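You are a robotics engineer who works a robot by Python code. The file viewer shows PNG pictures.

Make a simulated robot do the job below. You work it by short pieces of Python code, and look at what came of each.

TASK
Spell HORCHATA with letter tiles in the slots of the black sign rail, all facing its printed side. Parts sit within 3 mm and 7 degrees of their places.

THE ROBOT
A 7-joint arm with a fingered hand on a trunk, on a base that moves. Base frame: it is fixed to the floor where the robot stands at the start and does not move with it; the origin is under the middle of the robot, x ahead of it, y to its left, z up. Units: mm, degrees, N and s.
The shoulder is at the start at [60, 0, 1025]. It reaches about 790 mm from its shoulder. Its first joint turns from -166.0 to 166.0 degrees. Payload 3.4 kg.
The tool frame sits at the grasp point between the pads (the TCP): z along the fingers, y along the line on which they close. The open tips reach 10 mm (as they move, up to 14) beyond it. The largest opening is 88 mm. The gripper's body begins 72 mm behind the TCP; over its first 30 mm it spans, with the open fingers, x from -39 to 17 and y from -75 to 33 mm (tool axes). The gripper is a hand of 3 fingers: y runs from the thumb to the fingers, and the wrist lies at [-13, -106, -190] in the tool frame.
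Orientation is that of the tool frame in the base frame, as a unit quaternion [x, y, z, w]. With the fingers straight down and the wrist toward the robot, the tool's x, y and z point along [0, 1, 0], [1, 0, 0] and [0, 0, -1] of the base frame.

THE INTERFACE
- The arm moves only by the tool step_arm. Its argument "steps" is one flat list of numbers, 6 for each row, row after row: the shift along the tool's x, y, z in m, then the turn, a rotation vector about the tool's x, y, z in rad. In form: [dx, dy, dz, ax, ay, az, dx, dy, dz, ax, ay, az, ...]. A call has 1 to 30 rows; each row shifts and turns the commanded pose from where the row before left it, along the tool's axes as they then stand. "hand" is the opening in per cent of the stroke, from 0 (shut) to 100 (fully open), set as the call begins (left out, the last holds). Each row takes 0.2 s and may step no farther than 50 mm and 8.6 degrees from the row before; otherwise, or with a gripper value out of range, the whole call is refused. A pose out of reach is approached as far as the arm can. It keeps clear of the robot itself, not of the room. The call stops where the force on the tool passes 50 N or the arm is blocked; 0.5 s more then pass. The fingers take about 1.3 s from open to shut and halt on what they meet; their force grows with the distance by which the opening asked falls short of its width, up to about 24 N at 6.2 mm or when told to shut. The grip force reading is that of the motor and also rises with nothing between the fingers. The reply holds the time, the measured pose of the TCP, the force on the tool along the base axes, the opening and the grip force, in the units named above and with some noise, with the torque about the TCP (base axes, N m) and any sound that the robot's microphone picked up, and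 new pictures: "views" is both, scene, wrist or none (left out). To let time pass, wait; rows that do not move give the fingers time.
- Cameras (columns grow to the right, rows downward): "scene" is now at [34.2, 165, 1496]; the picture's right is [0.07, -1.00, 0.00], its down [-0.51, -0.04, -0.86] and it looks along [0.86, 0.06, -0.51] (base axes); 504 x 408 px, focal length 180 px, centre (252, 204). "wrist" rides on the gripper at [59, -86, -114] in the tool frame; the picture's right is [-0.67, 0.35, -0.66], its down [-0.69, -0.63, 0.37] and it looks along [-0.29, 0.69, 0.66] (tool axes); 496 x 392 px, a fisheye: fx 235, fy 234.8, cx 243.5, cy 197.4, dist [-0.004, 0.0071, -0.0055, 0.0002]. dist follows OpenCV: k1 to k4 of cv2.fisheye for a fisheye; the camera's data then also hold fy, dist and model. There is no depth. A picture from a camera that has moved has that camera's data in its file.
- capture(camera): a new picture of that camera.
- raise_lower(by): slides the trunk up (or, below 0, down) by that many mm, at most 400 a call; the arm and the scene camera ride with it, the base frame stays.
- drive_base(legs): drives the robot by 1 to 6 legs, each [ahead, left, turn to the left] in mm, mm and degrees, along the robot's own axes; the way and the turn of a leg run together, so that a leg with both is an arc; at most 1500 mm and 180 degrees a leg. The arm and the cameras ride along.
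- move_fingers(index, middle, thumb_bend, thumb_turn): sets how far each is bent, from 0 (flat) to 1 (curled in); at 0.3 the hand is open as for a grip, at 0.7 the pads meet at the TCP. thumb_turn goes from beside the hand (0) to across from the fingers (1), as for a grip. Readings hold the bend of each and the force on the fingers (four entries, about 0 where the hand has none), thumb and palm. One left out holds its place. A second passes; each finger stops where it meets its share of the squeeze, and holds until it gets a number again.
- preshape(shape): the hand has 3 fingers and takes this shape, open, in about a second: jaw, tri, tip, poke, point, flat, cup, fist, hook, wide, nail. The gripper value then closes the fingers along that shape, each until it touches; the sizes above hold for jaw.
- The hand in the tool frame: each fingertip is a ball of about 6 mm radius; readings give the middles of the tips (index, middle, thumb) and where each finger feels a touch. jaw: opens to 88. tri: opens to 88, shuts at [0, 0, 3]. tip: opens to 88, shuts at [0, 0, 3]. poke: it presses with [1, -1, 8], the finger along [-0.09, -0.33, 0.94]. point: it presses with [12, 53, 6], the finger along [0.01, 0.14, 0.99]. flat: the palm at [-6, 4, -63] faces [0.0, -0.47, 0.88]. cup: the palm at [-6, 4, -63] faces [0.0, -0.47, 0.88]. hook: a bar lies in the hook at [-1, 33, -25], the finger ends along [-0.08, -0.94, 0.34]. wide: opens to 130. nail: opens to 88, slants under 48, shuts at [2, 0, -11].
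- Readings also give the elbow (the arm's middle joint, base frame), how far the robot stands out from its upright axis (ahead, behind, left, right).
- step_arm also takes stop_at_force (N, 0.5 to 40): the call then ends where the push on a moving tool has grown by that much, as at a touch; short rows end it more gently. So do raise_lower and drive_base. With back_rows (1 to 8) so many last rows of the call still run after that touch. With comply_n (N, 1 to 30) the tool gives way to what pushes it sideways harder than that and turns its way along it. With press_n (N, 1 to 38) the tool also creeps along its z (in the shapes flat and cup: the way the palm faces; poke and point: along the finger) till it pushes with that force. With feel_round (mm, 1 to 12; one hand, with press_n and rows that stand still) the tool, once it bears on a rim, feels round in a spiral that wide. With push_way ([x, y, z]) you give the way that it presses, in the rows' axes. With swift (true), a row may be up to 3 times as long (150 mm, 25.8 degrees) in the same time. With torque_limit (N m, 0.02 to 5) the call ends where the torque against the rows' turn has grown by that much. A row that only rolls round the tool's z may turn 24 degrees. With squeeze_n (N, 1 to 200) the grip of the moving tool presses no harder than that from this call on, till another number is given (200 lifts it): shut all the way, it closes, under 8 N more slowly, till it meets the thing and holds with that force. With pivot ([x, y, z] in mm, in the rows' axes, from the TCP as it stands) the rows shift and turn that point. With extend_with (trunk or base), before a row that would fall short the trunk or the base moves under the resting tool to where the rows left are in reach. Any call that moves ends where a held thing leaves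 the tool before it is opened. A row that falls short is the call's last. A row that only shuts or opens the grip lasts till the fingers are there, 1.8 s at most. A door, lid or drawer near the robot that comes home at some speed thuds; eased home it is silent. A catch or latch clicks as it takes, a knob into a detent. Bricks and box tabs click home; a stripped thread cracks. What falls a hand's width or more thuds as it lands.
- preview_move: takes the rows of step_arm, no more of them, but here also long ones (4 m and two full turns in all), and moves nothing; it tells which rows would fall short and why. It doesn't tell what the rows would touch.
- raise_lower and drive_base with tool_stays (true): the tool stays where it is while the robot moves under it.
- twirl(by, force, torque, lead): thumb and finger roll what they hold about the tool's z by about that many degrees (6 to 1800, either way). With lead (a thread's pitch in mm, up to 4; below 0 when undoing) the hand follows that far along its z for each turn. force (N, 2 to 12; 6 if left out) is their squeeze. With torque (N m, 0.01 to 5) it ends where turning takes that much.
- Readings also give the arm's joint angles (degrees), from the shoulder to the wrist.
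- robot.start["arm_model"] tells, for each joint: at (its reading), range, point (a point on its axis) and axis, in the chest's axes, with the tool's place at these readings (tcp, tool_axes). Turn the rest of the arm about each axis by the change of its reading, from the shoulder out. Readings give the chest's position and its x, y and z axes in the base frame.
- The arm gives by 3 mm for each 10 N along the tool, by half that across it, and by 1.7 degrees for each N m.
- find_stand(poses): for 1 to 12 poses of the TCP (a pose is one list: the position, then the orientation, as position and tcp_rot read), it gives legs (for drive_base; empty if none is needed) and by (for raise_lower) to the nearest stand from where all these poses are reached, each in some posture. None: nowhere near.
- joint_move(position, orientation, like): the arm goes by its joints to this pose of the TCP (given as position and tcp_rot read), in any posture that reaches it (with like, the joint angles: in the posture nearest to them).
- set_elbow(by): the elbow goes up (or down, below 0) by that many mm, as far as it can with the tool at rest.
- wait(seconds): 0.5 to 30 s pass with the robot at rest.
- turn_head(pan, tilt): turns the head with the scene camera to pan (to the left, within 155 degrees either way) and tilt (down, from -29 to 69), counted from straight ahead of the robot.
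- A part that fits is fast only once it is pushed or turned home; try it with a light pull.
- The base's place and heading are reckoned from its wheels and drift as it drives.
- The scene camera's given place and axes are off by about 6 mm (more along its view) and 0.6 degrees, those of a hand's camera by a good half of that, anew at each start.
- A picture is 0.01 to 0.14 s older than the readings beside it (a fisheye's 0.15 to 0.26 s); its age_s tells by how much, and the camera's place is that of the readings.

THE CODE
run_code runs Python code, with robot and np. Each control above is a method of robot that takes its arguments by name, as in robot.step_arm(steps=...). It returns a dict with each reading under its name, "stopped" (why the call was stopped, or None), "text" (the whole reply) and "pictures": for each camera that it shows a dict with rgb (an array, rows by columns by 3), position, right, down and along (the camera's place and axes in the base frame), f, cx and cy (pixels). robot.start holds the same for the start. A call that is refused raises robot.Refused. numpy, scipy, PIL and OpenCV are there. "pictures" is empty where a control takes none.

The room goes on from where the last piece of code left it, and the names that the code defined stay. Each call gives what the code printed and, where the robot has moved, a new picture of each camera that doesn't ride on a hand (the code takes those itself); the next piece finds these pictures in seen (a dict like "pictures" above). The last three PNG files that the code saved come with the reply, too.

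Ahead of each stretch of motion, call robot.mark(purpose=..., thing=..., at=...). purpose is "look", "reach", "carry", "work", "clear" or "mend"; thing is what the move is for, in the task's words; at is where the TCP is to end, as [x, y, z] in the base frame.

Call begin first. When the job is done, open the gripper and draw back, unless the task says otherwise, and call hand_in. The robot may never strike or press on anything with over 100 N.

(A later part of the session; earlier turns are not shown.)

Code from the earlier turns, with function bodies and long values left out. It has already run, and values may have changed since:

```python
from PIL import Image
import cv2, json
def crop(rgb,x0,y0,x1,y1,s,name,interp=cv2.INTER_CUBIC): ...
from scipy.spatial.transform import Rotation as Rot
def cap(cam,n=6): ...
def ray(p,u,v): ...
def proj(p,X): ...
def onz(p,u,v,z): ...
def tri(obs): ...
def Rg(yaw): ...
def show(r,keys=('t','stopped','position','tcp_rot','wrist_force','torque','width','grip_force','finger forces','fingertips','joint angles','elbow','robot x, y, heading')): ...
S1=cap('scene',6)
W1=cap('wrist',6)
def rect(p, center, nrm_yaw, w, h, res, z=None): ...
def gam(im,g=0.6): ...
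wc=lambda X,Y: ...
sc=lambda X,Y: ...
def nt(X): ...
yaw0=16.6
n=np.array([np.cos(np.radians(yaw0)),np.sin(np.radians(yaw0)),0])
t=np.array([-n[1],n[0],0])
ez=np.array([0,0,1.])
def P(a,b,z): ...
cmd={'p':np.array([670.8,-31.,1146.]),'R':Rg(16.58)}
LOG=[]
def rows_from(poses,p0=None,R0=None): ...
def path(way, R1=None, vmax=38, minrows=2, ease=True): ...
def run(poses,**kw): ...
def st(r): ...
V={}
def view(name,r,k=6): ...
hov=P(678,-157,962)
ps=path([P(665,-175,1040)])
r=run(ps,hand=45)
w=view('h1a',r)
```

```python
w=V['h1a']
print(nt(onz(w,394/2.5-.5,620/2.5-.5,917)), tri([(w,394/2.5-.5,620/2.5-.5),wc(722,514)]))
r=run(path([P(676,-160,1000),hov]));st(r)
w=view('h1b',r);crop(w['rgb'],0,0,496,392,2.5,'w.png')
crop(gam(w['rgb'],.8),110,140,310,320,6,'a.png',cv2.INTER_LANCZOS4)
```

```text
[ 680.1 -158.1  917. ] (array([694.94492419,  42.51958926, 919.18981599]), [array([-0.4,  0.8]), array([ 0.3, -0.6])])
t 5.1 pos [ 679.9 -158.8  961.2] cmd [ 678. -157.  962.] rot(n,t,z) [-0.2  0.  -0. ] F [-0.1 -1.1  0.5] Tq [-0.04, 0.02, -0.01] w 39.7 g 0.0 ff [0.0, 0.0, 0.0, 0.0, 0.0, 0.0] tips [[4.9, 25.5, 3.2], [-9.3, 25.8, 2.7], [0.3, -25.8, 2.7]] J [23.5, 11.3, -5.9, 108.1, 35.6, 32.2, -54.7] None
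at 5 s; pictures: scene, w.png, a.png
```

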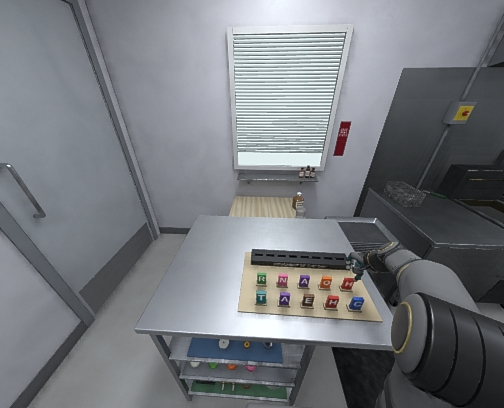

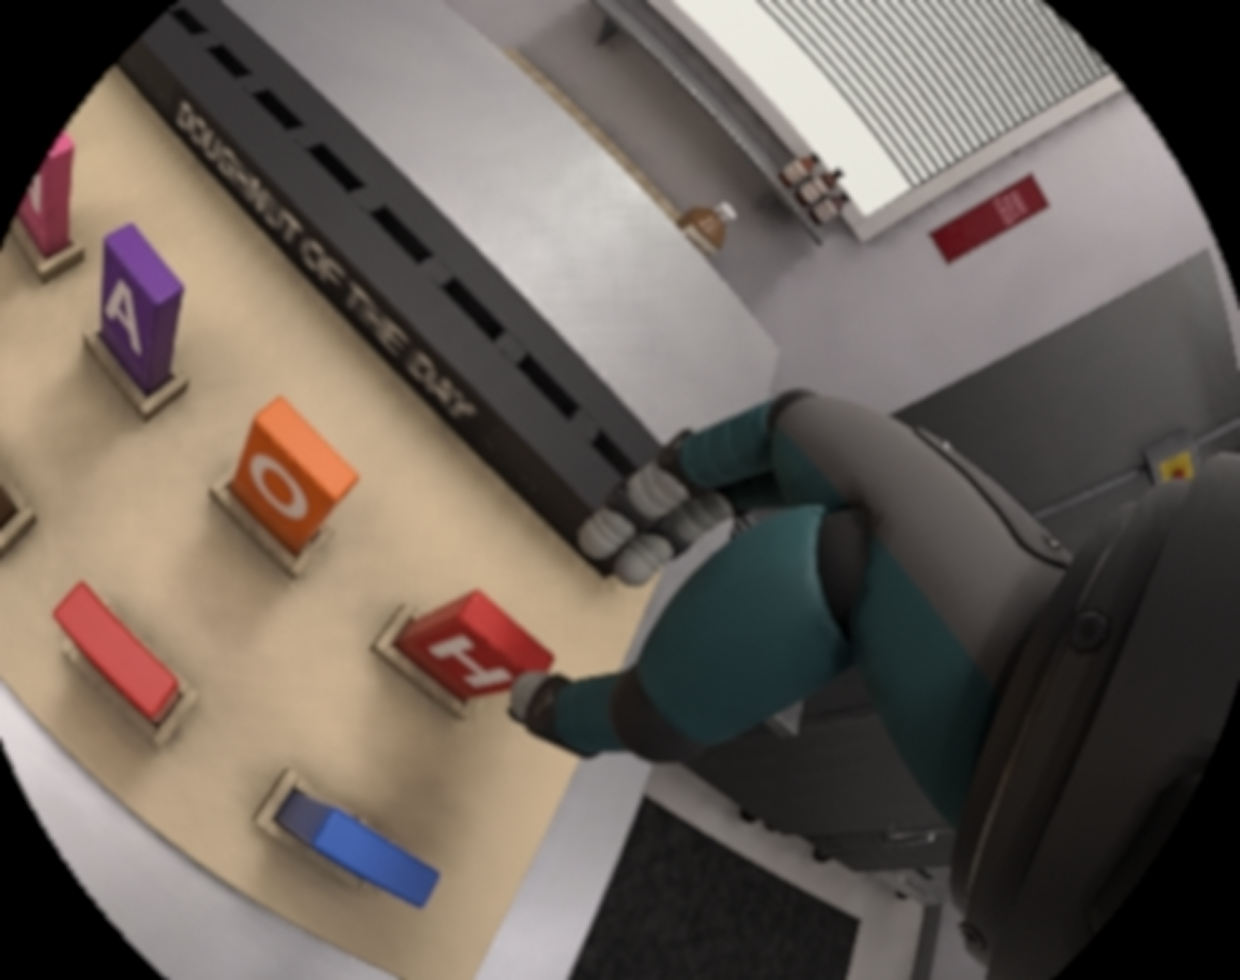

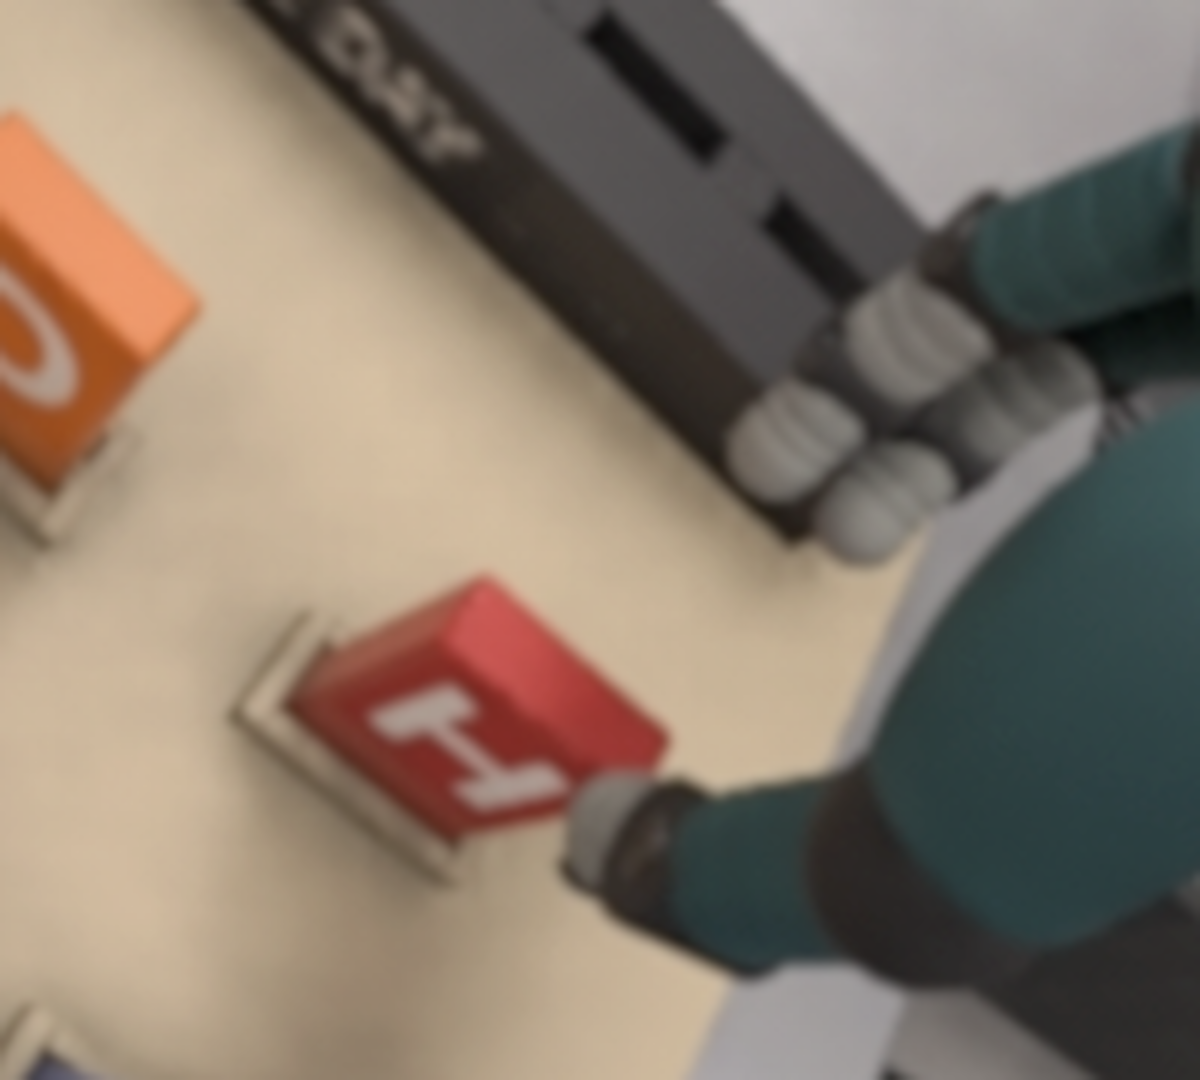

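```python
from scipy.optimize import least_squares
from scipy.ndimage import map_coordinates
B=Rot.from_euler('z',yaw0,degrees=True)   # table frame -> base
# nominal hand-eye from readings
Rs=[];Ts=[]
for k in V:
    w=V[k];Rc=Rot.from_matrix(np.array([w['right'],w['down'],w['along']]).T);Rs.append(w['cmd'][1].inv()*Rc);Ts.append(w['cmd'][1].inv().apply(w['position']-w['cmd'][0]))
    print(k,Rs[-1].as_matrix().T.round(3).tolist(),Ts[-1].round(1))
RHE=Rot.concatenate(Rs).mean();THE=np.array([59,-86,-114.])
KD=W1['dist']
def fish(Xc,f=1.):
    x,y,z=Xc[...,0],Xc[...,1],Xc[...,2];r=np.hypot(x,y)+1e-12;th=np.arctan2(r,z);td=th*(1+KD[0]*th**2+KD[1]*th**4+KD[2]*th**6+KD[3]*th**8)
    return np.stack([243.5+235*f*td*x/r,197.4+234.8*f*td*y/r],-1)
M={'rail':np.array([805,8,0.,884]),'rdim':np.array([430,70.]),'slot':np.array([50.,36,12,0,0]),'bz':np.array([857.]),'tdim':np.array([35,11.,917]),
   'her':np.zeros(3),'het':np.zeros(3),'board':np.array([566,850,-238,250,0.]),'f':np.array([1.])}
for k,v in {'H1':(679,-157.5),'C':(601,-156.5),'O':(678.5,-74.5),'H2':(600.5,-75.4),'A1':(678,7),'E':(601,7),'N':(678,89),'A2':(601,89),'R':(678,171),'T':(601,171)}.items(): M['T_'+k]=np.array([v[0],v[1],0.])
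for k in V: M['v_'+k]=np.zeros(6)
def toolpose(M,k):
    p,R=V[k]['cmd'];d=M['v_'+k]
    return B.inv().apply(p)+d[:3],Rot.from_rotvec(d[3:],degrees=True)*B.inv()*R
def campose(M,k):
    p,R=toolpose(M,k);return p+R.apply(THE+M['het']),R*RHE*Rot.from_rotvec(M['her'],degrees=True)
def pj(M,k,X):
    c,R=campose(M,k);return fish((np.asarray(X)-c)@R.as_matrix(),M['f'][0])
def unpj(M,k,u,v,z=None):
    c,R=campose(M,k);d=ray(dict(W1,right=R.as_matrix()[:,0],down=R.as_matrix()[:,1],along=R.as_matrix()[:,2]),u,v)
    return (c,d) if z is None else c+d*(z-c[2])/d[2]
def rz(a): a=np.radians(a);return np.array([[np.cos(a),-np.sin(a),0],[np.sin(a),np.cos(a),0],[0,0,1]])
def slotc(M,i):
    r=M['rail'];s=M['slot'];return np.array([r[0],r[1],r[3]])+rz(r[2])@np.array([s[3],s[4]+(3.5-i)*s[0],0])
def rectv(k,center,w,h,res,g=.6):
    a=(np.arange(int(w/res))+.5)*res-w/2;b=(np.arange(int(h/res))+.5)*res-h/2;A,Bb=np.meshgrid(a,b)
    X=np.stack([center[0]-Bb,center[1]-A,0*A+center[2]],-1);uv=pj(M,k,X).astype(np.float32)
    return gam(cv2.remap(V[k]['rgb'],uv[...,0],uv[...,1],cv2.INTER_CUBIC),g)
Image.fromarray(np.vstack([rectv(k,(805,8,884),480,110,.35) for k in V])).save('a.png')
Image.fromarray(np.vstack([rectv(k,(640,-40,917),340,130,.35,.9) for k in V])).save('b.png')
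```

```text
W1 [[-0.669, 0.348, -0.657], [-0.686, -0.628, 0.366], [-0.285, 0.696, 0.659]] [  58.5  -84.5 -112.7]
h1a [[-0.669, 0.348, -0.656], [-0.686, -0.629, 0.365], [-0.286, 0.695, 0.66]] [  59.5  -83.6 -114.5]
h1b [[-0.669, 0.347, -0.657], [-0.685, -0.629, 0.366], [-0.286, 0.695, 0.66]] [  57.8  -82.8 -113.3]
at 5 s; pictures: a.png, b.png
```

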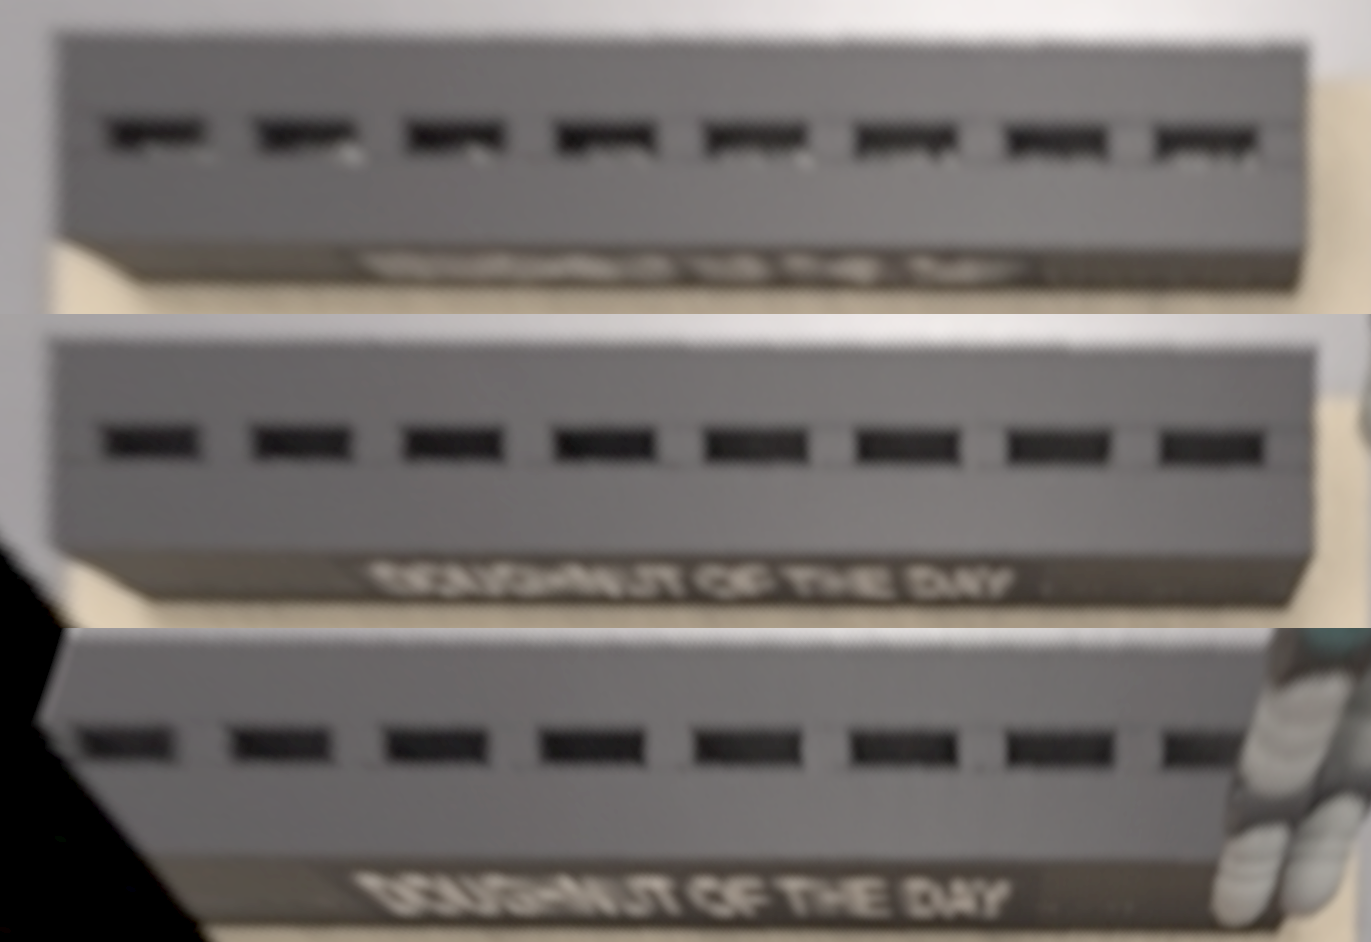

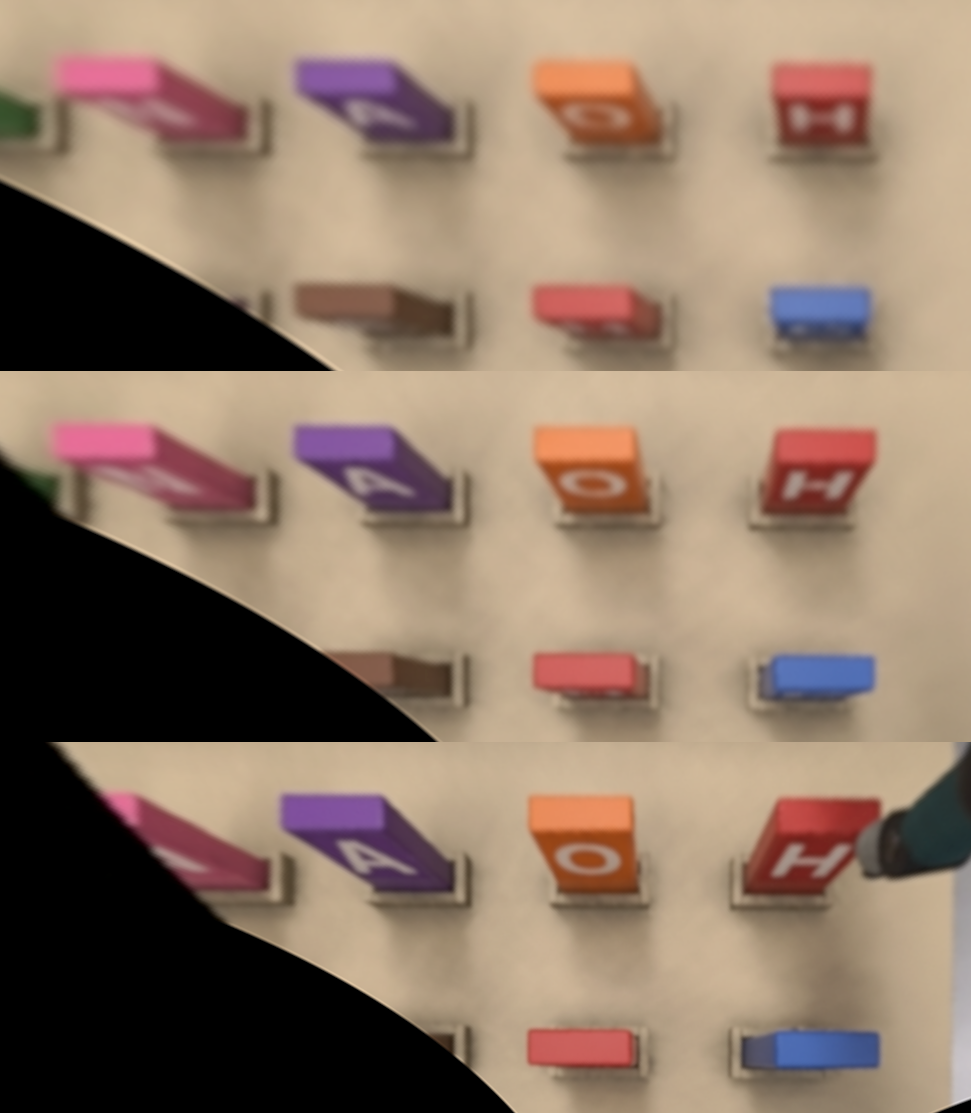

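```python
import copy
def pack(M,keys): return np.concatenate([M[k] for k in keys])
def unpack(M,keys,x):
    N=dict(M);i=0
    for k in keys: N[k]=x[i:i+len(M[k])];i+=len(M[k])
    return N
# point init from the rectified pictures
def r2uv(k,center,w,h,res,X,Y): return pj(M,k,[center[0]-(Y*res-h/2),center[1]-(X*res-w/2),center[2]])
obs=[]
sx={'W1':([155,307,455,606,756,906,1057,1207],[134,135,136,137,138,140,141,142]),'h1a':([151,302,453,604,756,908,1060,1213],[442,443,443,444,445,446,447,448]),'h1b':([126,281,436,592,748,904,1061],[744,745,746,747,748,749,750])}
for j,k in enumerate(sx):
    for i,(X,Y) in enumerate(zip(*sx[k])): obs.append((k,('s',i),r2uv(k,(805,8,884),480,110,.35,X,Y-314*j+(2 if j==0 else 0))))
tx={'W1':{'N':(108,75),'A1':(346,77),'O':(583,78),'H1':(822,80),'E':(345,300),'H2':(583,302),'C':(820,303)},'h1a':{'N':(104,441),'A1':(344,442),'O':(585,443),'H1':(826,446),'H2':(585,670),'C':(824,672)},'h1b':{'A1':(333,811),'O':(581,813),'H1':(829,816),'H2':(580,1046),'C':(828,1049)}}
for j,k in enumerate(tx):
    for nm,(X,Y) in tx[k].items(): obs.append((k,('t',nm),r2uv(k,(640,-40,917),340,130,.35,X,Y-371*j)))
def prior(N,views):
    return np.concatenate([N['her']/.4,N['het']/3,(N['f']-1)/.002]+[N['v_'+k]/[.8,.8,.8,.12,.12,.12] for k in views])
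keys=['rail','slot','tdim','her']+[k for k in M if k[:2] in('T_','v_')]
x0=pack(M,keys)
def f(x):
    N=unpack(M,keys,x);e=[]
    for k,(a,b),uv in obs:
        X=slotc(N,b) if a=='s' else [N['T_'+b][0],N['T_'+b][1],N['tdim'][2]]
        e+=list((pj(N,k,X)-uv)/.4)
    return np.r_[e,prior(N,V),(x-x0)/30,N['slot'][3:]/.1]
s=least_squares(f,x0);M=unpack(M,keys,s.x);print(np.std(s.fun[:2*len(obs)])*.4)
def pm(keys=None):
    for k in (keys or M): print(k,np.round(M[k],2))
pm()
```

```text
0.0790398088199515
rail [ 8.0312e+02  6.1900e+00 -5.7000e-01  8.9738e+02]
rdim [430.  70.]
slot [50.91 36.   12.   -0.   -0.  ]
bz [857.]
tdim [ 35.    11.   927.64]
her [ 0.16 -0.13  0.17]
het [0. 0. 0.]
board [ 566.  850. -238.  250.    0.]
f [1.]
T_H1 [ 673.74 -155.73    0.  ]
T_C [ 598.   -155.29    0.  ]
T_O [674.77 -74.93  -0.  ]
T_H2 [598.75 -74.82   0.  ]
T_A1 [675.37   6.06  -0.  ]
T_E [599.23   6.19  -0.  ]
T_N [675.86  87.18  -0.  ]
T_A2 [601.  89.   0.]
T_R [678. 171.   0.]
T_T [601. 171.   0.]
v_W1 [ 0.37  0.32 -0.02  0.01 -0.01 -0.02]
v_h1a [-0.89  0.29  0.47  0.06  0.01 -0.  ]
v_h1b [ 0.54 -0.6  -0.46 -0.04 -0.01  0.02]
at 5 s; pictures: none, as the robot has not moved
```

```python
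# edges: functions of the model
def boxc(c,yaw,dn,dt,z0,z1):
    R=rz(yaw);o=np.array([c[0],c[1],0])
    return np.array([o+R@np.array([a*dn/2,b*dt/2,z]) for z in(z0,z1) for a,b in((-1,1),(-1,-1),(1,-1),(1,1))])  # FL,FR,BR,BL bottom then top
def objcorners(M,o):
    if o=='rail': r=M['rail'];return boxc(r,r[2],M['rdim'][1],M['rdim'][0],M['bz'][0],r[3])
    if o=='board': b=M['board'];return boxc([(b[0]+b[1])/2,(b[2]+b[3])/2],b[4],b[1]-b[0],b[3]-b[2],M['bz'][0]-3,M['bz'][0])
    if o[0]=='s': c=slotc(M,int(o[1:]));return boxc(c,M['rail'][2],M['slot'][2],M['slot'][1],c[2]-10,c[2])
    if o[:2]=='T_': c=M[o];return boxc(c,c[2],M['tdim'][1],M['tdim'][0],M['bz'][0]+10,M['tdim'][2])
    if o[:2]=='G_':  # free pose: top centre, rotation vector
        c=M[o];return c[:3]+Rot.from_rotvec(c[3:],degrees=True).apply(boxc([0,0],0,M['tdim'][1],M['tdim'][0],-M['th'][0],0))
TOP=[(4,5),(5,6),(6,7),(7,4)];VER=[(0,4),(1,5),(2,6),(3,7)];BOT=[(0,1),(1,2),(2,3),(3,0)]
def hit(C,c,X,shrink=.4):
    # does the segment c->X pass through box C
    o=C[1];ax=np.array([C[2]-C[1],C[0]-C[1],C[5]-C[1]]);L=np.linalg.norm(ax,axis=1);ax=ax/L[:,None]
    a=ax@(c-o);d=(X-c)@ax.T+1e-12
    t0=(shrink-a)/d;t1=(L-shrink-a)/d
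    lo=np.minimum(t0,t1).max(1);hi=np.maximum(t0,t1).min(1)
    return (lo<hi)&(lo<1)&(hi>0)
HM={}
def handmask(kind):
    m=np.zeros((392,496),np.uint8);yy,xx=np.mgrid[:392,:496];m[np.hypot(xx-247,yy-196)>254]=1
    polys={'open':[[(480,375),(560,325),(640,300),(760,335),(860,430),(992,350),(992,784),(750,784),(745,660),(670,545),(590,595),(500,625),(400,670),(360,630),(400,575),(490,525),(520,460),(500,420)]],
           'half':[np.array([(570,540),(590,500),(630,460),(680,420),(790,380),(900,400),(1080,540),(1240,440),(1240,980),(940,980),(940,830),(840,670),(700,770),(580,770),(500,720),(510,665),(610,665),(630,610),(600,580)])*.8]}
    for p_ in polys[kind]: cv2.fillPoly(m,[np.round(np.array(p_)/2).astype(np.int32)],1)
    return m
HM['open']=handmask('open');HM['half']=handmask('half')
V['W1']['mask']='open';V['h1a']['mask']='half';V['h1b']['mask']='half'
ALLT=[k for k in M if k[:2]=='T_']
for k in V: V[k]['tiles']=list(ALLT)
def find_edges(M,k,rng=3.,objs=None,step=3.,thr=5):
    w=V[k];im=w['rgb'].astype(float);c,_=campose(M,k);mask=cv2.dilate(HM[w['mask']],np.ones((5,5),np.uint8))
    solids={o:objcorners(M,o) for o in ['rail']+w['tiles']};out=[]
    for o in (objs or ['rail','board']+['s%d'%i for i in range(8)]+w['tiles']):
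        C=objcorners(M,o)
        E=TOP if o[0]=='s' else [(5,6),(7,4),(6,7)] if o=='board' else TOP+VER+([(0,1)] if o=='rail' else BOT if o==w.get('held') else [])
        for a,b in E:
            uv=pj(M,k,np.array([C[a],(C[a]+C[b])/2,C[b]]));L=np.linalg.norm(np.diff(uv,axis=0),axis=1).sum()
            if L<6: continue
            m=min(.35,2.5/L);ss=np.linspace(m,1-m,max(2,min(40,int(L/step))))
            X=C[a]+ss[:,None]*(C[b]-C[a]);u=pj(M,k,X);tn=pj(M,k,X+(C[b]-C[a])*1e-3)-u;tn/=np.linalg.norm(tn,axis=1)[:,None];nr=np.stack([-tn[:,1],tn[:,0]],1)
            ok=(u[:,0]>5)&(u[:,0]<490)&(u[:,1]>5)&(u[:,1]<386)
            for o2,C2 in solids.items():
                if o2==o: ok&=~hit(C2,c,X,.15)
                elif o2=='rail': 
                    if o[0]!='s': ok&=~hit(C2,c,X,-1 if o=='board' else .1)
                else: ok&=~hit(C2,c,X,-1.5)
            # skip where a parallel edge of the same box is too close in the picture
            for a2,b2 in TOP+VER+BOT:
                if (a2,b2)==(a,b) or (o[0]=='s' or o=='board') and (a2,b2) not in TOP: continue
                d1=C[b]-C[a];d2=C[b2]-C[a2];cs=d1@d2/np.linalg.norm(d1)/np.linalg.norm(d2)
                if abs(cs)<.99: continue
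                X2=C[a2]+(ss if cs>0 else 1-ss)[:,None]*d2
                vis=~hit(C,c,X2,.15) if o in solids else True
                ok&=~((np.abs(((pj(M,k,X2)-u)*nr).sum(1))<3.5)&vis)
            q=np.arange(-rng-1,rng+1.01,.25)
            for i in np.where(ok)[0]:
                if mask[int(round(u[i,1])),int(round(u[i,0]))]: continue
                pr=0
                for off in(-1,0,1):
                    pp=u[i]+q[:,None]*nr[i]+off*tn[i]
                    pr=pr+np.stack([map_coordinates(w.setdefault('sp',[__import__('scipy').ndimage.spline_filter(im[...,ch]) for ch in range(3)] if 'sp' not in w else None)[ch],[pp[:,1],pp[:,0]],order=3,prefilter=False) for ch in range(3)],1)/3
                g=np.linalg.norm(pr[8:]-pr[:-8],axis=1)/2;qq=q[4:-4]
                j=np.argmax(g*np.exp(-.5*(qq/(rng*1.0))**2))
                while 0<j<len(g)-1 and max(g[j-1],g[j+1])>g[j]: j+=1 if g[j+1]>g[j-1] else -1
                if j==0 or j==len(g)-1 or g[j]<thr: continue
                dj=.5*(g[j-1]-g[j+1])/(g[j-1]-2*g[j]+g[j+1]-1e-9)
                out.append((o,a,b,ss[i],*(u[i]+(qq[j]+dj*.25)*nr[i]),*nr[i],g[j]))
    return out
def prep(ed):
    os_=sorted(set(e[0] for e in ed));A=np.array([e[1:] for e in ed],float)
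    return os_,np.array([os_.index(e[0]) for e in ed]),A
def eres(N,k,pe,cache):
    os_,oi,A=pe
    for o in os_:
        if o not in cache: cache[o]=objcorners(N,o)
    C=np.array([cache[o] for o in os_]);a=C[oi,A[:,0].astype(int)];b=C[oi,A[:,1].astype(int)]
    return ((pj(N,k,a+A[:,2:3]*(b-a))-A[:,3:5])*A[:,5:7]).sum(1)
def fit(M,views,keys,rng=3.,extra=None,objs=None,sig=.5,verbose=True):
    PE={k:prep(find_edges(M,k,rng,objs)) for k in views};x0=pack(M,keys)
    def f(x):
        N=unpack(M,keys,x);ca={};e=np.concatenate([eres(N,k,PE[k],ca) for k in views])/sig
        e=np.sign(e)*np.sqrt(np.log1p(e**2))
        return np.r_[e,prior(N,views),(x-x0)/20,extra(N) if extra else []]
    s=least_squares(f,x0,x_scale=1.,max_nfev=25);N=unpack(M,keys,s.x)
    for k in views:
        e=eres(N,k,PE[k],{});V[k]['pe']=PE[k]
        if verbose: print(k,len(e),'mad',np.round(np.median(np.abs(e)),3),end='; ')
    if verbose: print()
    return N
def overlay(M,k,box,s,name,objs=None,g=.75):
    x0,y0,x1,y1=box;im=cv2.resize(gam(V[k]['rgb'][y0:y1,x0:x1],g),None,fx=s,fy=s,interpolation=cv2.INTER_CUBIC);c,_=campose(M,k)
    for o in (objs or ['rail','board']+['s%d'%i for i in range(8)]+V[k]['tiles']):
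        C=objcorners(M,o)
        for a,b in (TOP if o[0] in 'sb' else TOP+VER+BOT):
            X=C[a]+np.linspace(0,1,int(np.linalg.norm(C[b]-C[a])/1.5)+2)[:,None]*(C[b]-C[a]);vis=~hit(C,c,X,.15)
            for u in ((pj(M,k,X[vis])+.5-[x0,y0])*s): cv2.circle(im,(int(u[0]),int(u[1])),1,(0,255,0) if o[0]!='s' else (255,255,0),-1)
    if name: Image.fromarray(im).save(name)
    return im
M['rdim']=np.array([424.,70]);M['bz']=np.array([868.]);M['T_A2']=np.array([599.7,87,0]);M['T_R']=np.array([676.4,168,0]);M['T_T']=np.array([600.2,168,0])
print([unpj(M,'h1a',u/2.5-.5,v/2.5-.5,868).round(1) for u,v in[(371,909),(584,512),(513,575),(97,130)]],[unpj(M,'h1a',u/2.5-.5,v/2.5-.5,897.4).round(1) for u,v in[(582,487),(183,73),(101,102),(535,561)]])
overlay(M,'h1a',(0,0,260,392),3,'a.png');
```

```text
[array([ 564. , -233.7,  868. ]), array([ 849.1, -227.2,  868. ]), array([ 770.2, -207.9,  868. ]), array([772.4, 220.7, 868. ])] [array([ 835.6, -205.9,  897.4]), array([840.3, 218.6, 897.4]), array([768.2, 214.5, 897.4]), array([ 767.5, -205. ,  897.4])]
at 5 s; pictures: a.png
```

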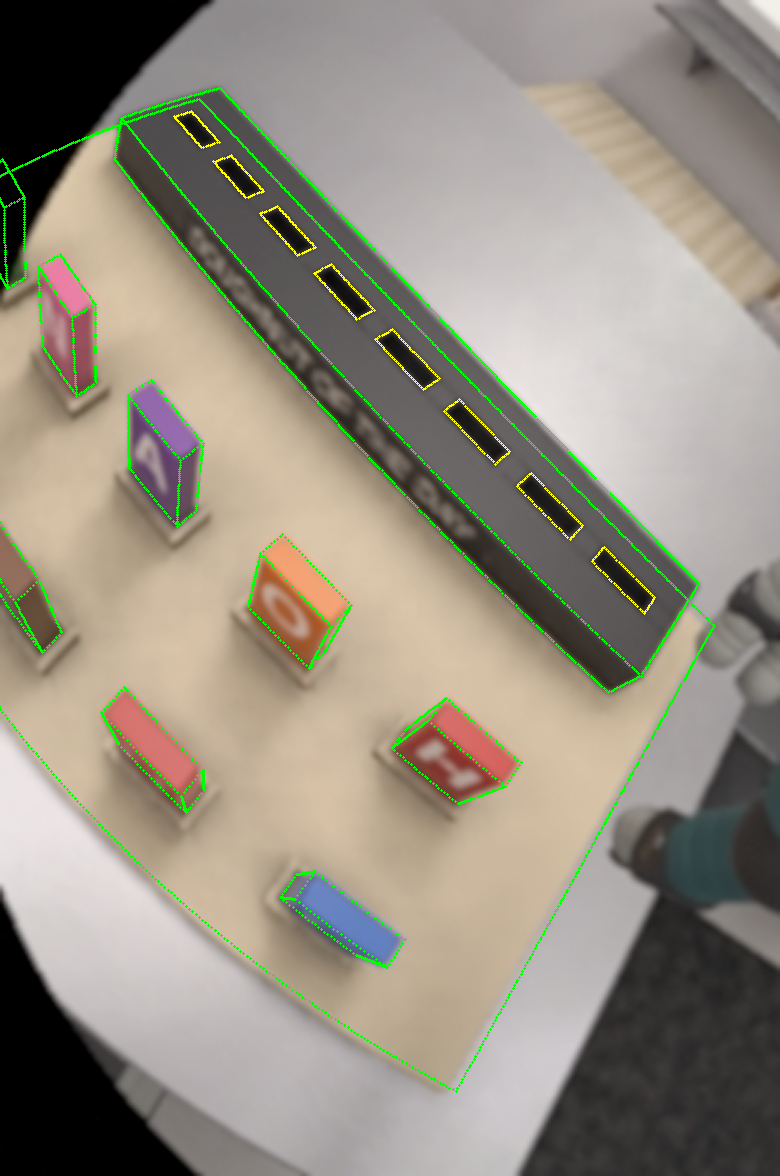

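```python
M['board']=np.array([564,849,-231,241,0.]);M['rail'][0]=803
def allkeys(): return ['rail','rdim','slot','bz','tdim','her','board','f']+['T_'+k for k in('H1','C','O','H2','A1','E','N')]+['v_'+k for k in V]
import time
for rng in(4,2.5,2):
    t0=time.time();M=fit(M,list(V),allkeys(),rng);print(time.time()-t0)
np.set_printoptions(suppress=True,linewidth=200)
pm()
im=overlay(M,'h1b',(60,130,320,380),5,None)
p_,R_=toolpose(M,'h1b')
for tp in V['h1b']['r']['fingertips']:
    X=p_+R_.apply(tp);u=(pj(M,'h1b',X)+.5-[60,130])*5;rad=6*235/np.linalg.norm(X-campose(M,'h1b')[0])*5
    cv2.circle(im,(int(u[0]),int(u[1])),int(rad),(0,255,255),1)
Image.fromarray(im).save('a.png')
```

```text
W1 445 mad 0.145; h1a 500 mad 0.111; h1b 456 mad 0.108; 
6.128557443618774
W1 438 mad 0.139; h1a 479 mad 0.104; h1b 451 mad 0.103; 
3.8729007244110107
W1 434 mad 0.139; h1a 485 mad 0.105; h1b 451 mad 0.105; 
4.857933282852173
rail [803.83   5.72  -0.66 893.96]
rdim [428.3   70.65]
slot [51.26 35.45 11.96  0.62  0.11]
bz [865.01]
tdim [ 33.28  11.3  926.46]
her [-0.17 -0.21  0.15]
het [0. 0. 0.]
board [ 564.32  847.22 -237.9   250.57   -0.35]
f [1.]
T_H1 [ 673.2  -156.48   -0.99]
T_C [ 597.14 -156.36   -0.89]
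T_O [674.4  -75.14  -0.31]
T_H2 [598.18 -74.25  -0.21]
T_A1 [675.04   6.05  -1.51]
T_E [598.77   6.46  -1.28]
T_N [675.94  87.54  -1.1 ]
T_A2 [599.7  87.    0. ]
T_R [676.4 168.    0. ]
T_T [600.2 168.    0. ]
v_W1 [ 0.63  0.46 -0.17  0.04 -0.1   0.04]
v_h1a [-1.05  0.27  0.91  0.01 -0.05 -0.03]
v_h1b [ 0.53 -0.78 -0.74 -0.03  0.18 -0.03]
at 5 s; pictures: a.png
```

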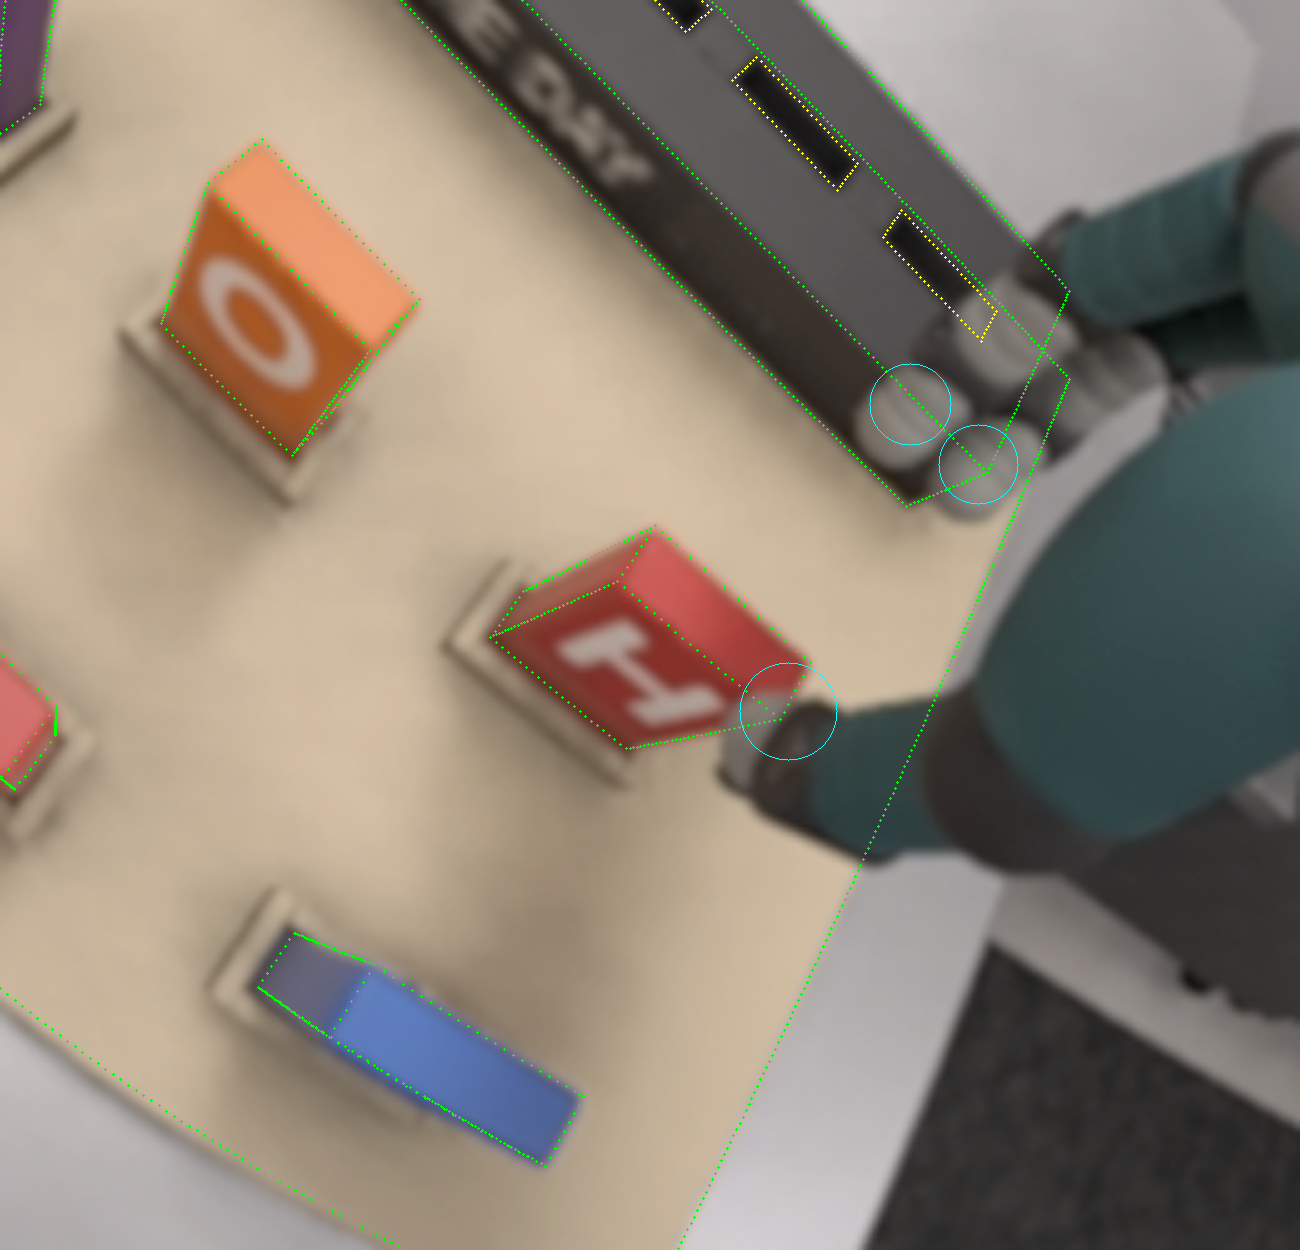

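```python
def tipim(M,k,s=12,h=22):
    p_,R_=toolpose(M,k);out=[]
    for tp in (V[k]['r']['fingertips']):
        X=p_+R_.apply(tp);u=pj(M,k,X);x0,y0=int(u[0])-h,int(u[1])-h
        im=cv2.resize(gam(V[k]['rgb'][y0:y0+2*h,x0:x0+2*h],.7),None,fx=s,fy=s,interpolation=cv2.INTER_CUBIC)
        c=campose(M,k)[0];d=(X-c)/np.linalg.norm(X-c);a=np.cross(d,[0,0,1]);a/=np.linalg.norm(a);b=np.cross(d,a)
        for an in np.linspace(0,6.28,50):
            q=(pj(M,k,X+6*(a*np.cos(an)+b*np.sin(an)))+.5-[x0,y0])*s;cv2.circle(im,(int(q[0]),int(q[1])),1,(0,255,255),-1)
        out.append(im);print(k,x0,y0,u.round(1))
    return np.hstack(out)
Image.fromarray(np.vstack([tipim(M,k,10) for k in V])).save('a.png')
```

```text
W1 230 167 [252.4 189.8]
W1 242 179 [264.8 201. ]
W1 180 282 [202.  304.7]
h1a 219 188 [241.7 210.3]
h1a 233 200 [255.1 222.5]
h1a 195 249 [217.2 271.9]
h1b 219 188 [241.7 210.3]
h1b 233 200 [255.1 222.5]
h1b 195 249 [217.2 271.9]
at 5 s; pictures: a.png
```

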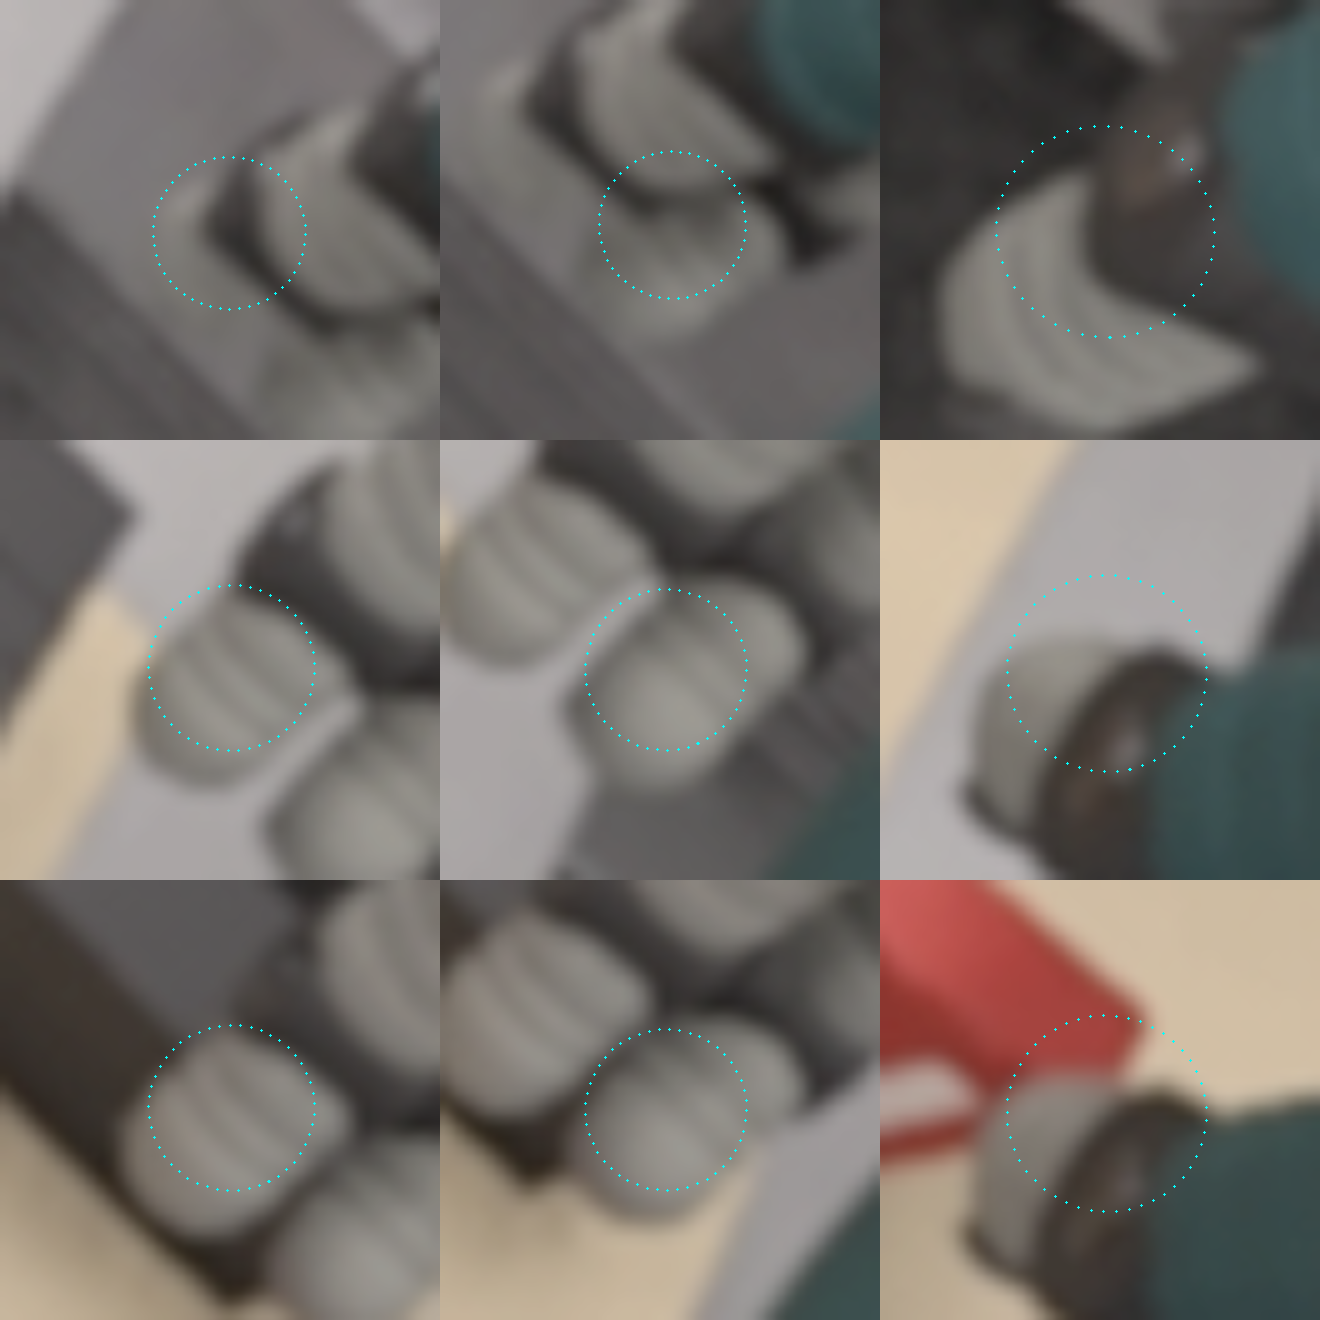

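```python
TIPOBS=[(V['h1b']['r']['fingertips'][0],(241.7-1.9,210.3+3.8),.7),(V['h1b']['r']['fingertips'][1],(255.1-1.5,222.5+3.7),.7),(V['h1b']['r']['fingertips'][2],(217.2-3.4,271.9+5.8),1.),
(V['W1']['r']['fingertips'][2],(202-5.5,304.7+8.3),1.5),(V['W1']['r']['fingertips'][1],(264.8-1.2,201+4.2),1.2)]
def tipres(N):
    Rc=(RHE*Rot.from_rotvec(N['her'],degrees=True)).as_matrix()
    return np.concatenate([(fish((np.array(X)-THE-N['het'])@Rc)-u)/s for X,u,s in TIPOBS])
for rng in(2,):
    s=least_squares(lambda x:np.r_[tipres(dict(M,het=x)),x/3],np.zeros(3));print(s.x,s.fun)
def shift_het(M,het):
    d=(B.inv()*Rg(yaw0)).apply(het-M['het']);N=copy.deepcopy(M);N['het']=het.copy()
    N['rail'][[0,1,3]]+=d;N['bz']+=d[2];N['tdim'][2]+=d[2];N['board'][:2]+=d[0];N['board'][2:4]+=d[1]
    for k in ALLT: N[k][:2]+=d[:2]
    return N
M=shift_het(M,s.x);pm(['rail','bz','tdim','T_H1','het'])
```

```text
[-0.58118681  5.16204511  1.10109069] [-0.36865503  0.01819935 -0.32220851  0.41896008  0.19121142  0.27415034  1.17759555 -0.72814195 -0.16667547 -0.84718795 -0.19372894  1.7206817   0.36703023]
rail [808.99   5.14  -0.66 892.86]
bz [863.91]
tdim [ 33.28  11.3  925.36]
T_H1 [ 678.36 -157.06   -0.99]
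het [-0.58  5.16  1.1 ]
at 5 s; pictures: none, as the robot has not moved
```

```python
RG=Rg(yaw0-0.66)
g=P(678.0,-156.6,914)
robot.mark(purpose='reach',thing='letter tile H',at=[float(x) for x in g])
r=run(path([g],RG,vmax=22));st(r)
w=view('h1c',r);w['mask']='half';w['tiles']=list(ALLT);M['v_h1c']=np.zeros(6)
for rng in(4,2): M=fit(M,['h1c'],['v_h1c'],rng)
print(M['v_h1c'].round(2),toolpose(M,'h1c')[0].round(1))
overlay(M,'h1c',(60,100,320,350),5,'a.png');
```

```text
t 6.4 pos [ 679.3 -157.6  913.9] cmd [ 678.  -156.6  914. ] rot(n,t,z) [ 0.1 -0.1 -0.5] F [ 0.3 -0.5 -0.5] Tq [0.01, 0.01, -0.01] w 39.7 g 0.0 ff [0.1, 0.1, 0.0, 0.1, 0.0, 0.1] tips [[4.9, 25.5, 3.2], [-9.3, 25.8, 2.7], [0.3, -25.8, 2.7]] J [26.2, 15.7, -2.8, 112.0, 44.1, 25.2, -64.1] None
h1c 478 mad 0.16; 
h1c 512 mad 0.147; 
[-0.03  0.11 -1.4  -0.    0.32  0.1 ] [ 678.  -156.5  912.6]
at 6 s; pictures: scene, a.png
```

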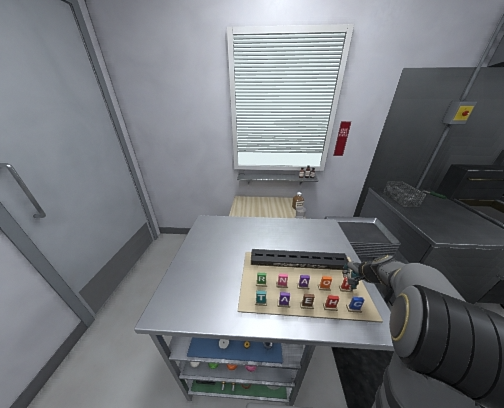

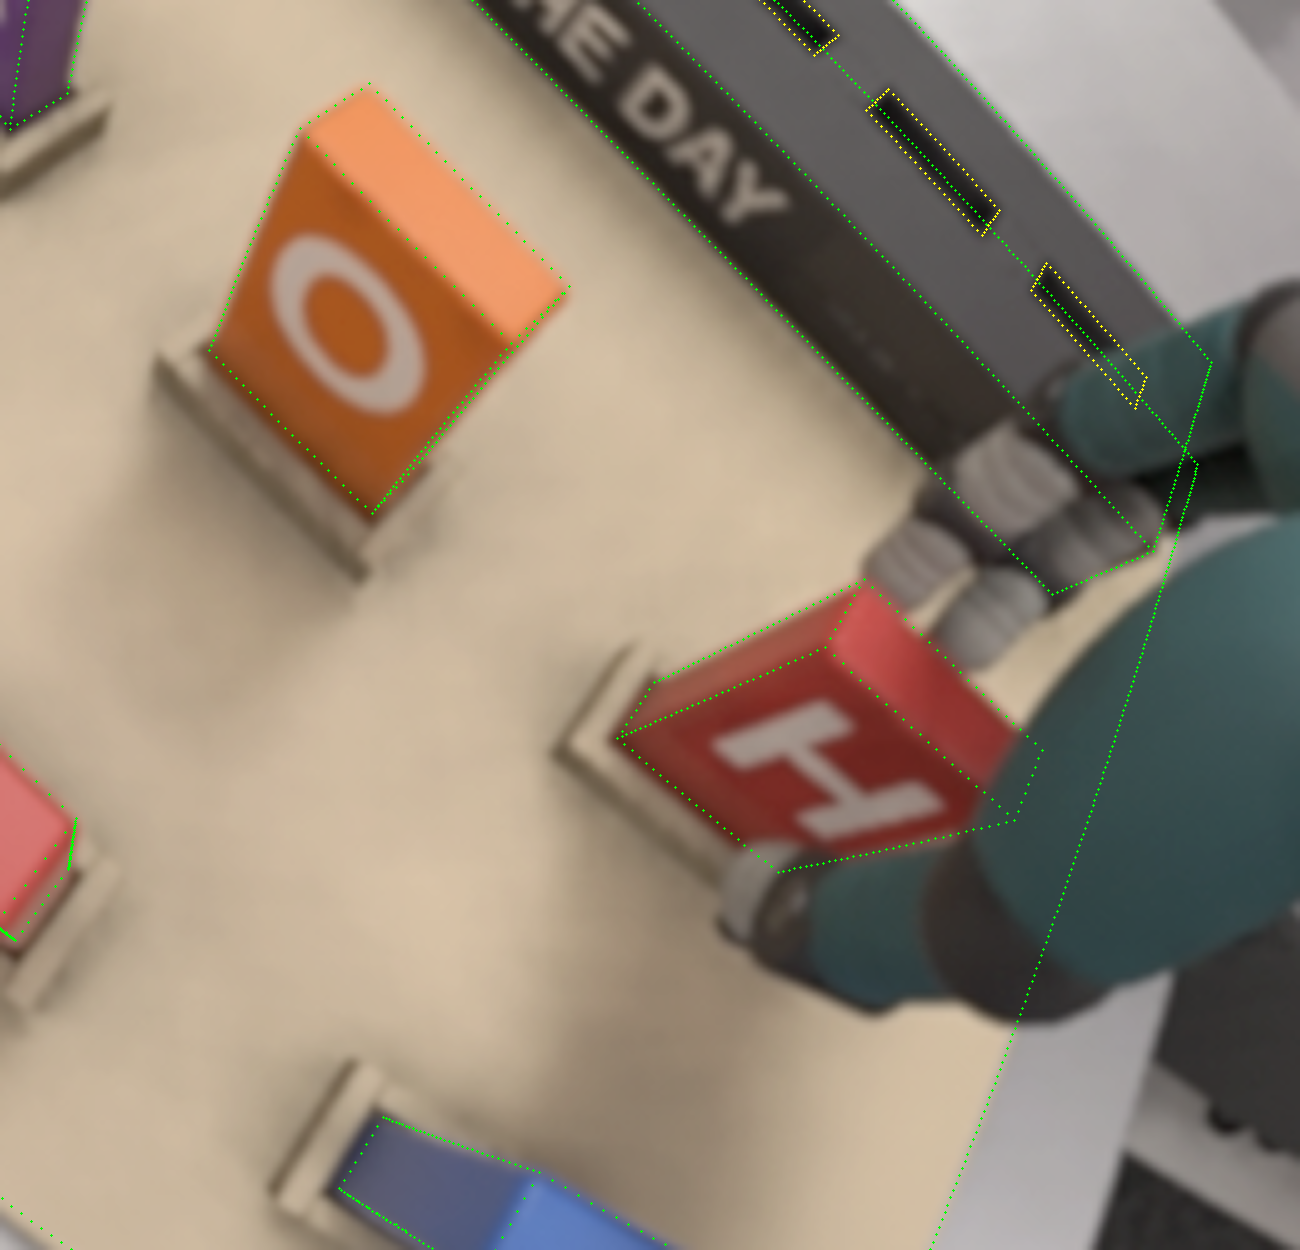

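```python
r=run([(cmd['p'],cmd['R'])],hand=0,squeeze_n=16);st(r);print(r['text'])
w=view('h1d',r);w['mask']='half';w['tiles']=list(ALLT);M['v_h1d']=M['v_h1c'].copy()
crop(gam(w['rgb'],.8),140,150,340,330,6,'b.png')
overlay(M,'h1d',(140,150,340,330),6,'a.png');
```

```text
t 8.5 pos [ 679.6 -157.5  914.3] cmd [ 678.  -156.6  914. ] rot(n,t,z) [-0.1 -0.1 -0.5] F [ 0.7  0.6 -0.8] Tq [0.01, -0.02, 0.0] w 7.0 g 15.5 ff [3.3, 1.9, 0.0, 0.0, 5.1, 0.0] tips [[4.5, 7.3, 2.8], [-8.8, 7.4, 3.3], [0.0, -13.7, 3.5]] J [26.2, 15.7, -2.8, 111.9, 44.0, 25.2, -64.0] None
t: 8.5
position: [696.3, 43.2, 914.3]
tcp_rot: [0.601, 0.799, 0.0, 0.001]
wrist_force: [0.5, 0.8, -0.8]
mean force: [0.15, -0.03, 0.0]
torque: [0.01, -0.02, 0.0]
width: 7.0
grip_force: 15.5
shape: jaw
bend: [0.69, 0.69, 0.63, 1.0]
finger forces: [3.3, 1.9, 0.0, 0.0, 5.1, 0.0]
fingertips: [[4.5, 7.3, 2.8], [-8.8, 7.4, 3.3], [0.0, -13.7, 3.5]]
touch: [[5.0, 3.0, 4.5], [-9.4, 1.8, 3.5], [-0.1, -10.3, 2.1]]
joint angles: [26.2, 15.7, -2.8, 111.9, 44.0, 25.2, -64.0]
elbow: [338.6, 63.2, 1268.8]
joints allow a turn about the tool's z of: [10.0, -130.0]
trunk travel left (down, up): [-498.0, 92.0]
robot x, y, heading: [177.4, 62.0, 16.5]
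stands out: [532.0, 274.0, 263.0, 276.0]
chest position: [178.5, 63.2, 1023.7]
chest axes: [[0.9584, 0.2855, 0.0003], [-0.2855, 0.9584, -0.0003], [-0.0004, 0.0002, 1.0]]
head pan, tilt: [4.0, 30.9]
at 8 s; pictures: scene, b.png, a.png
```

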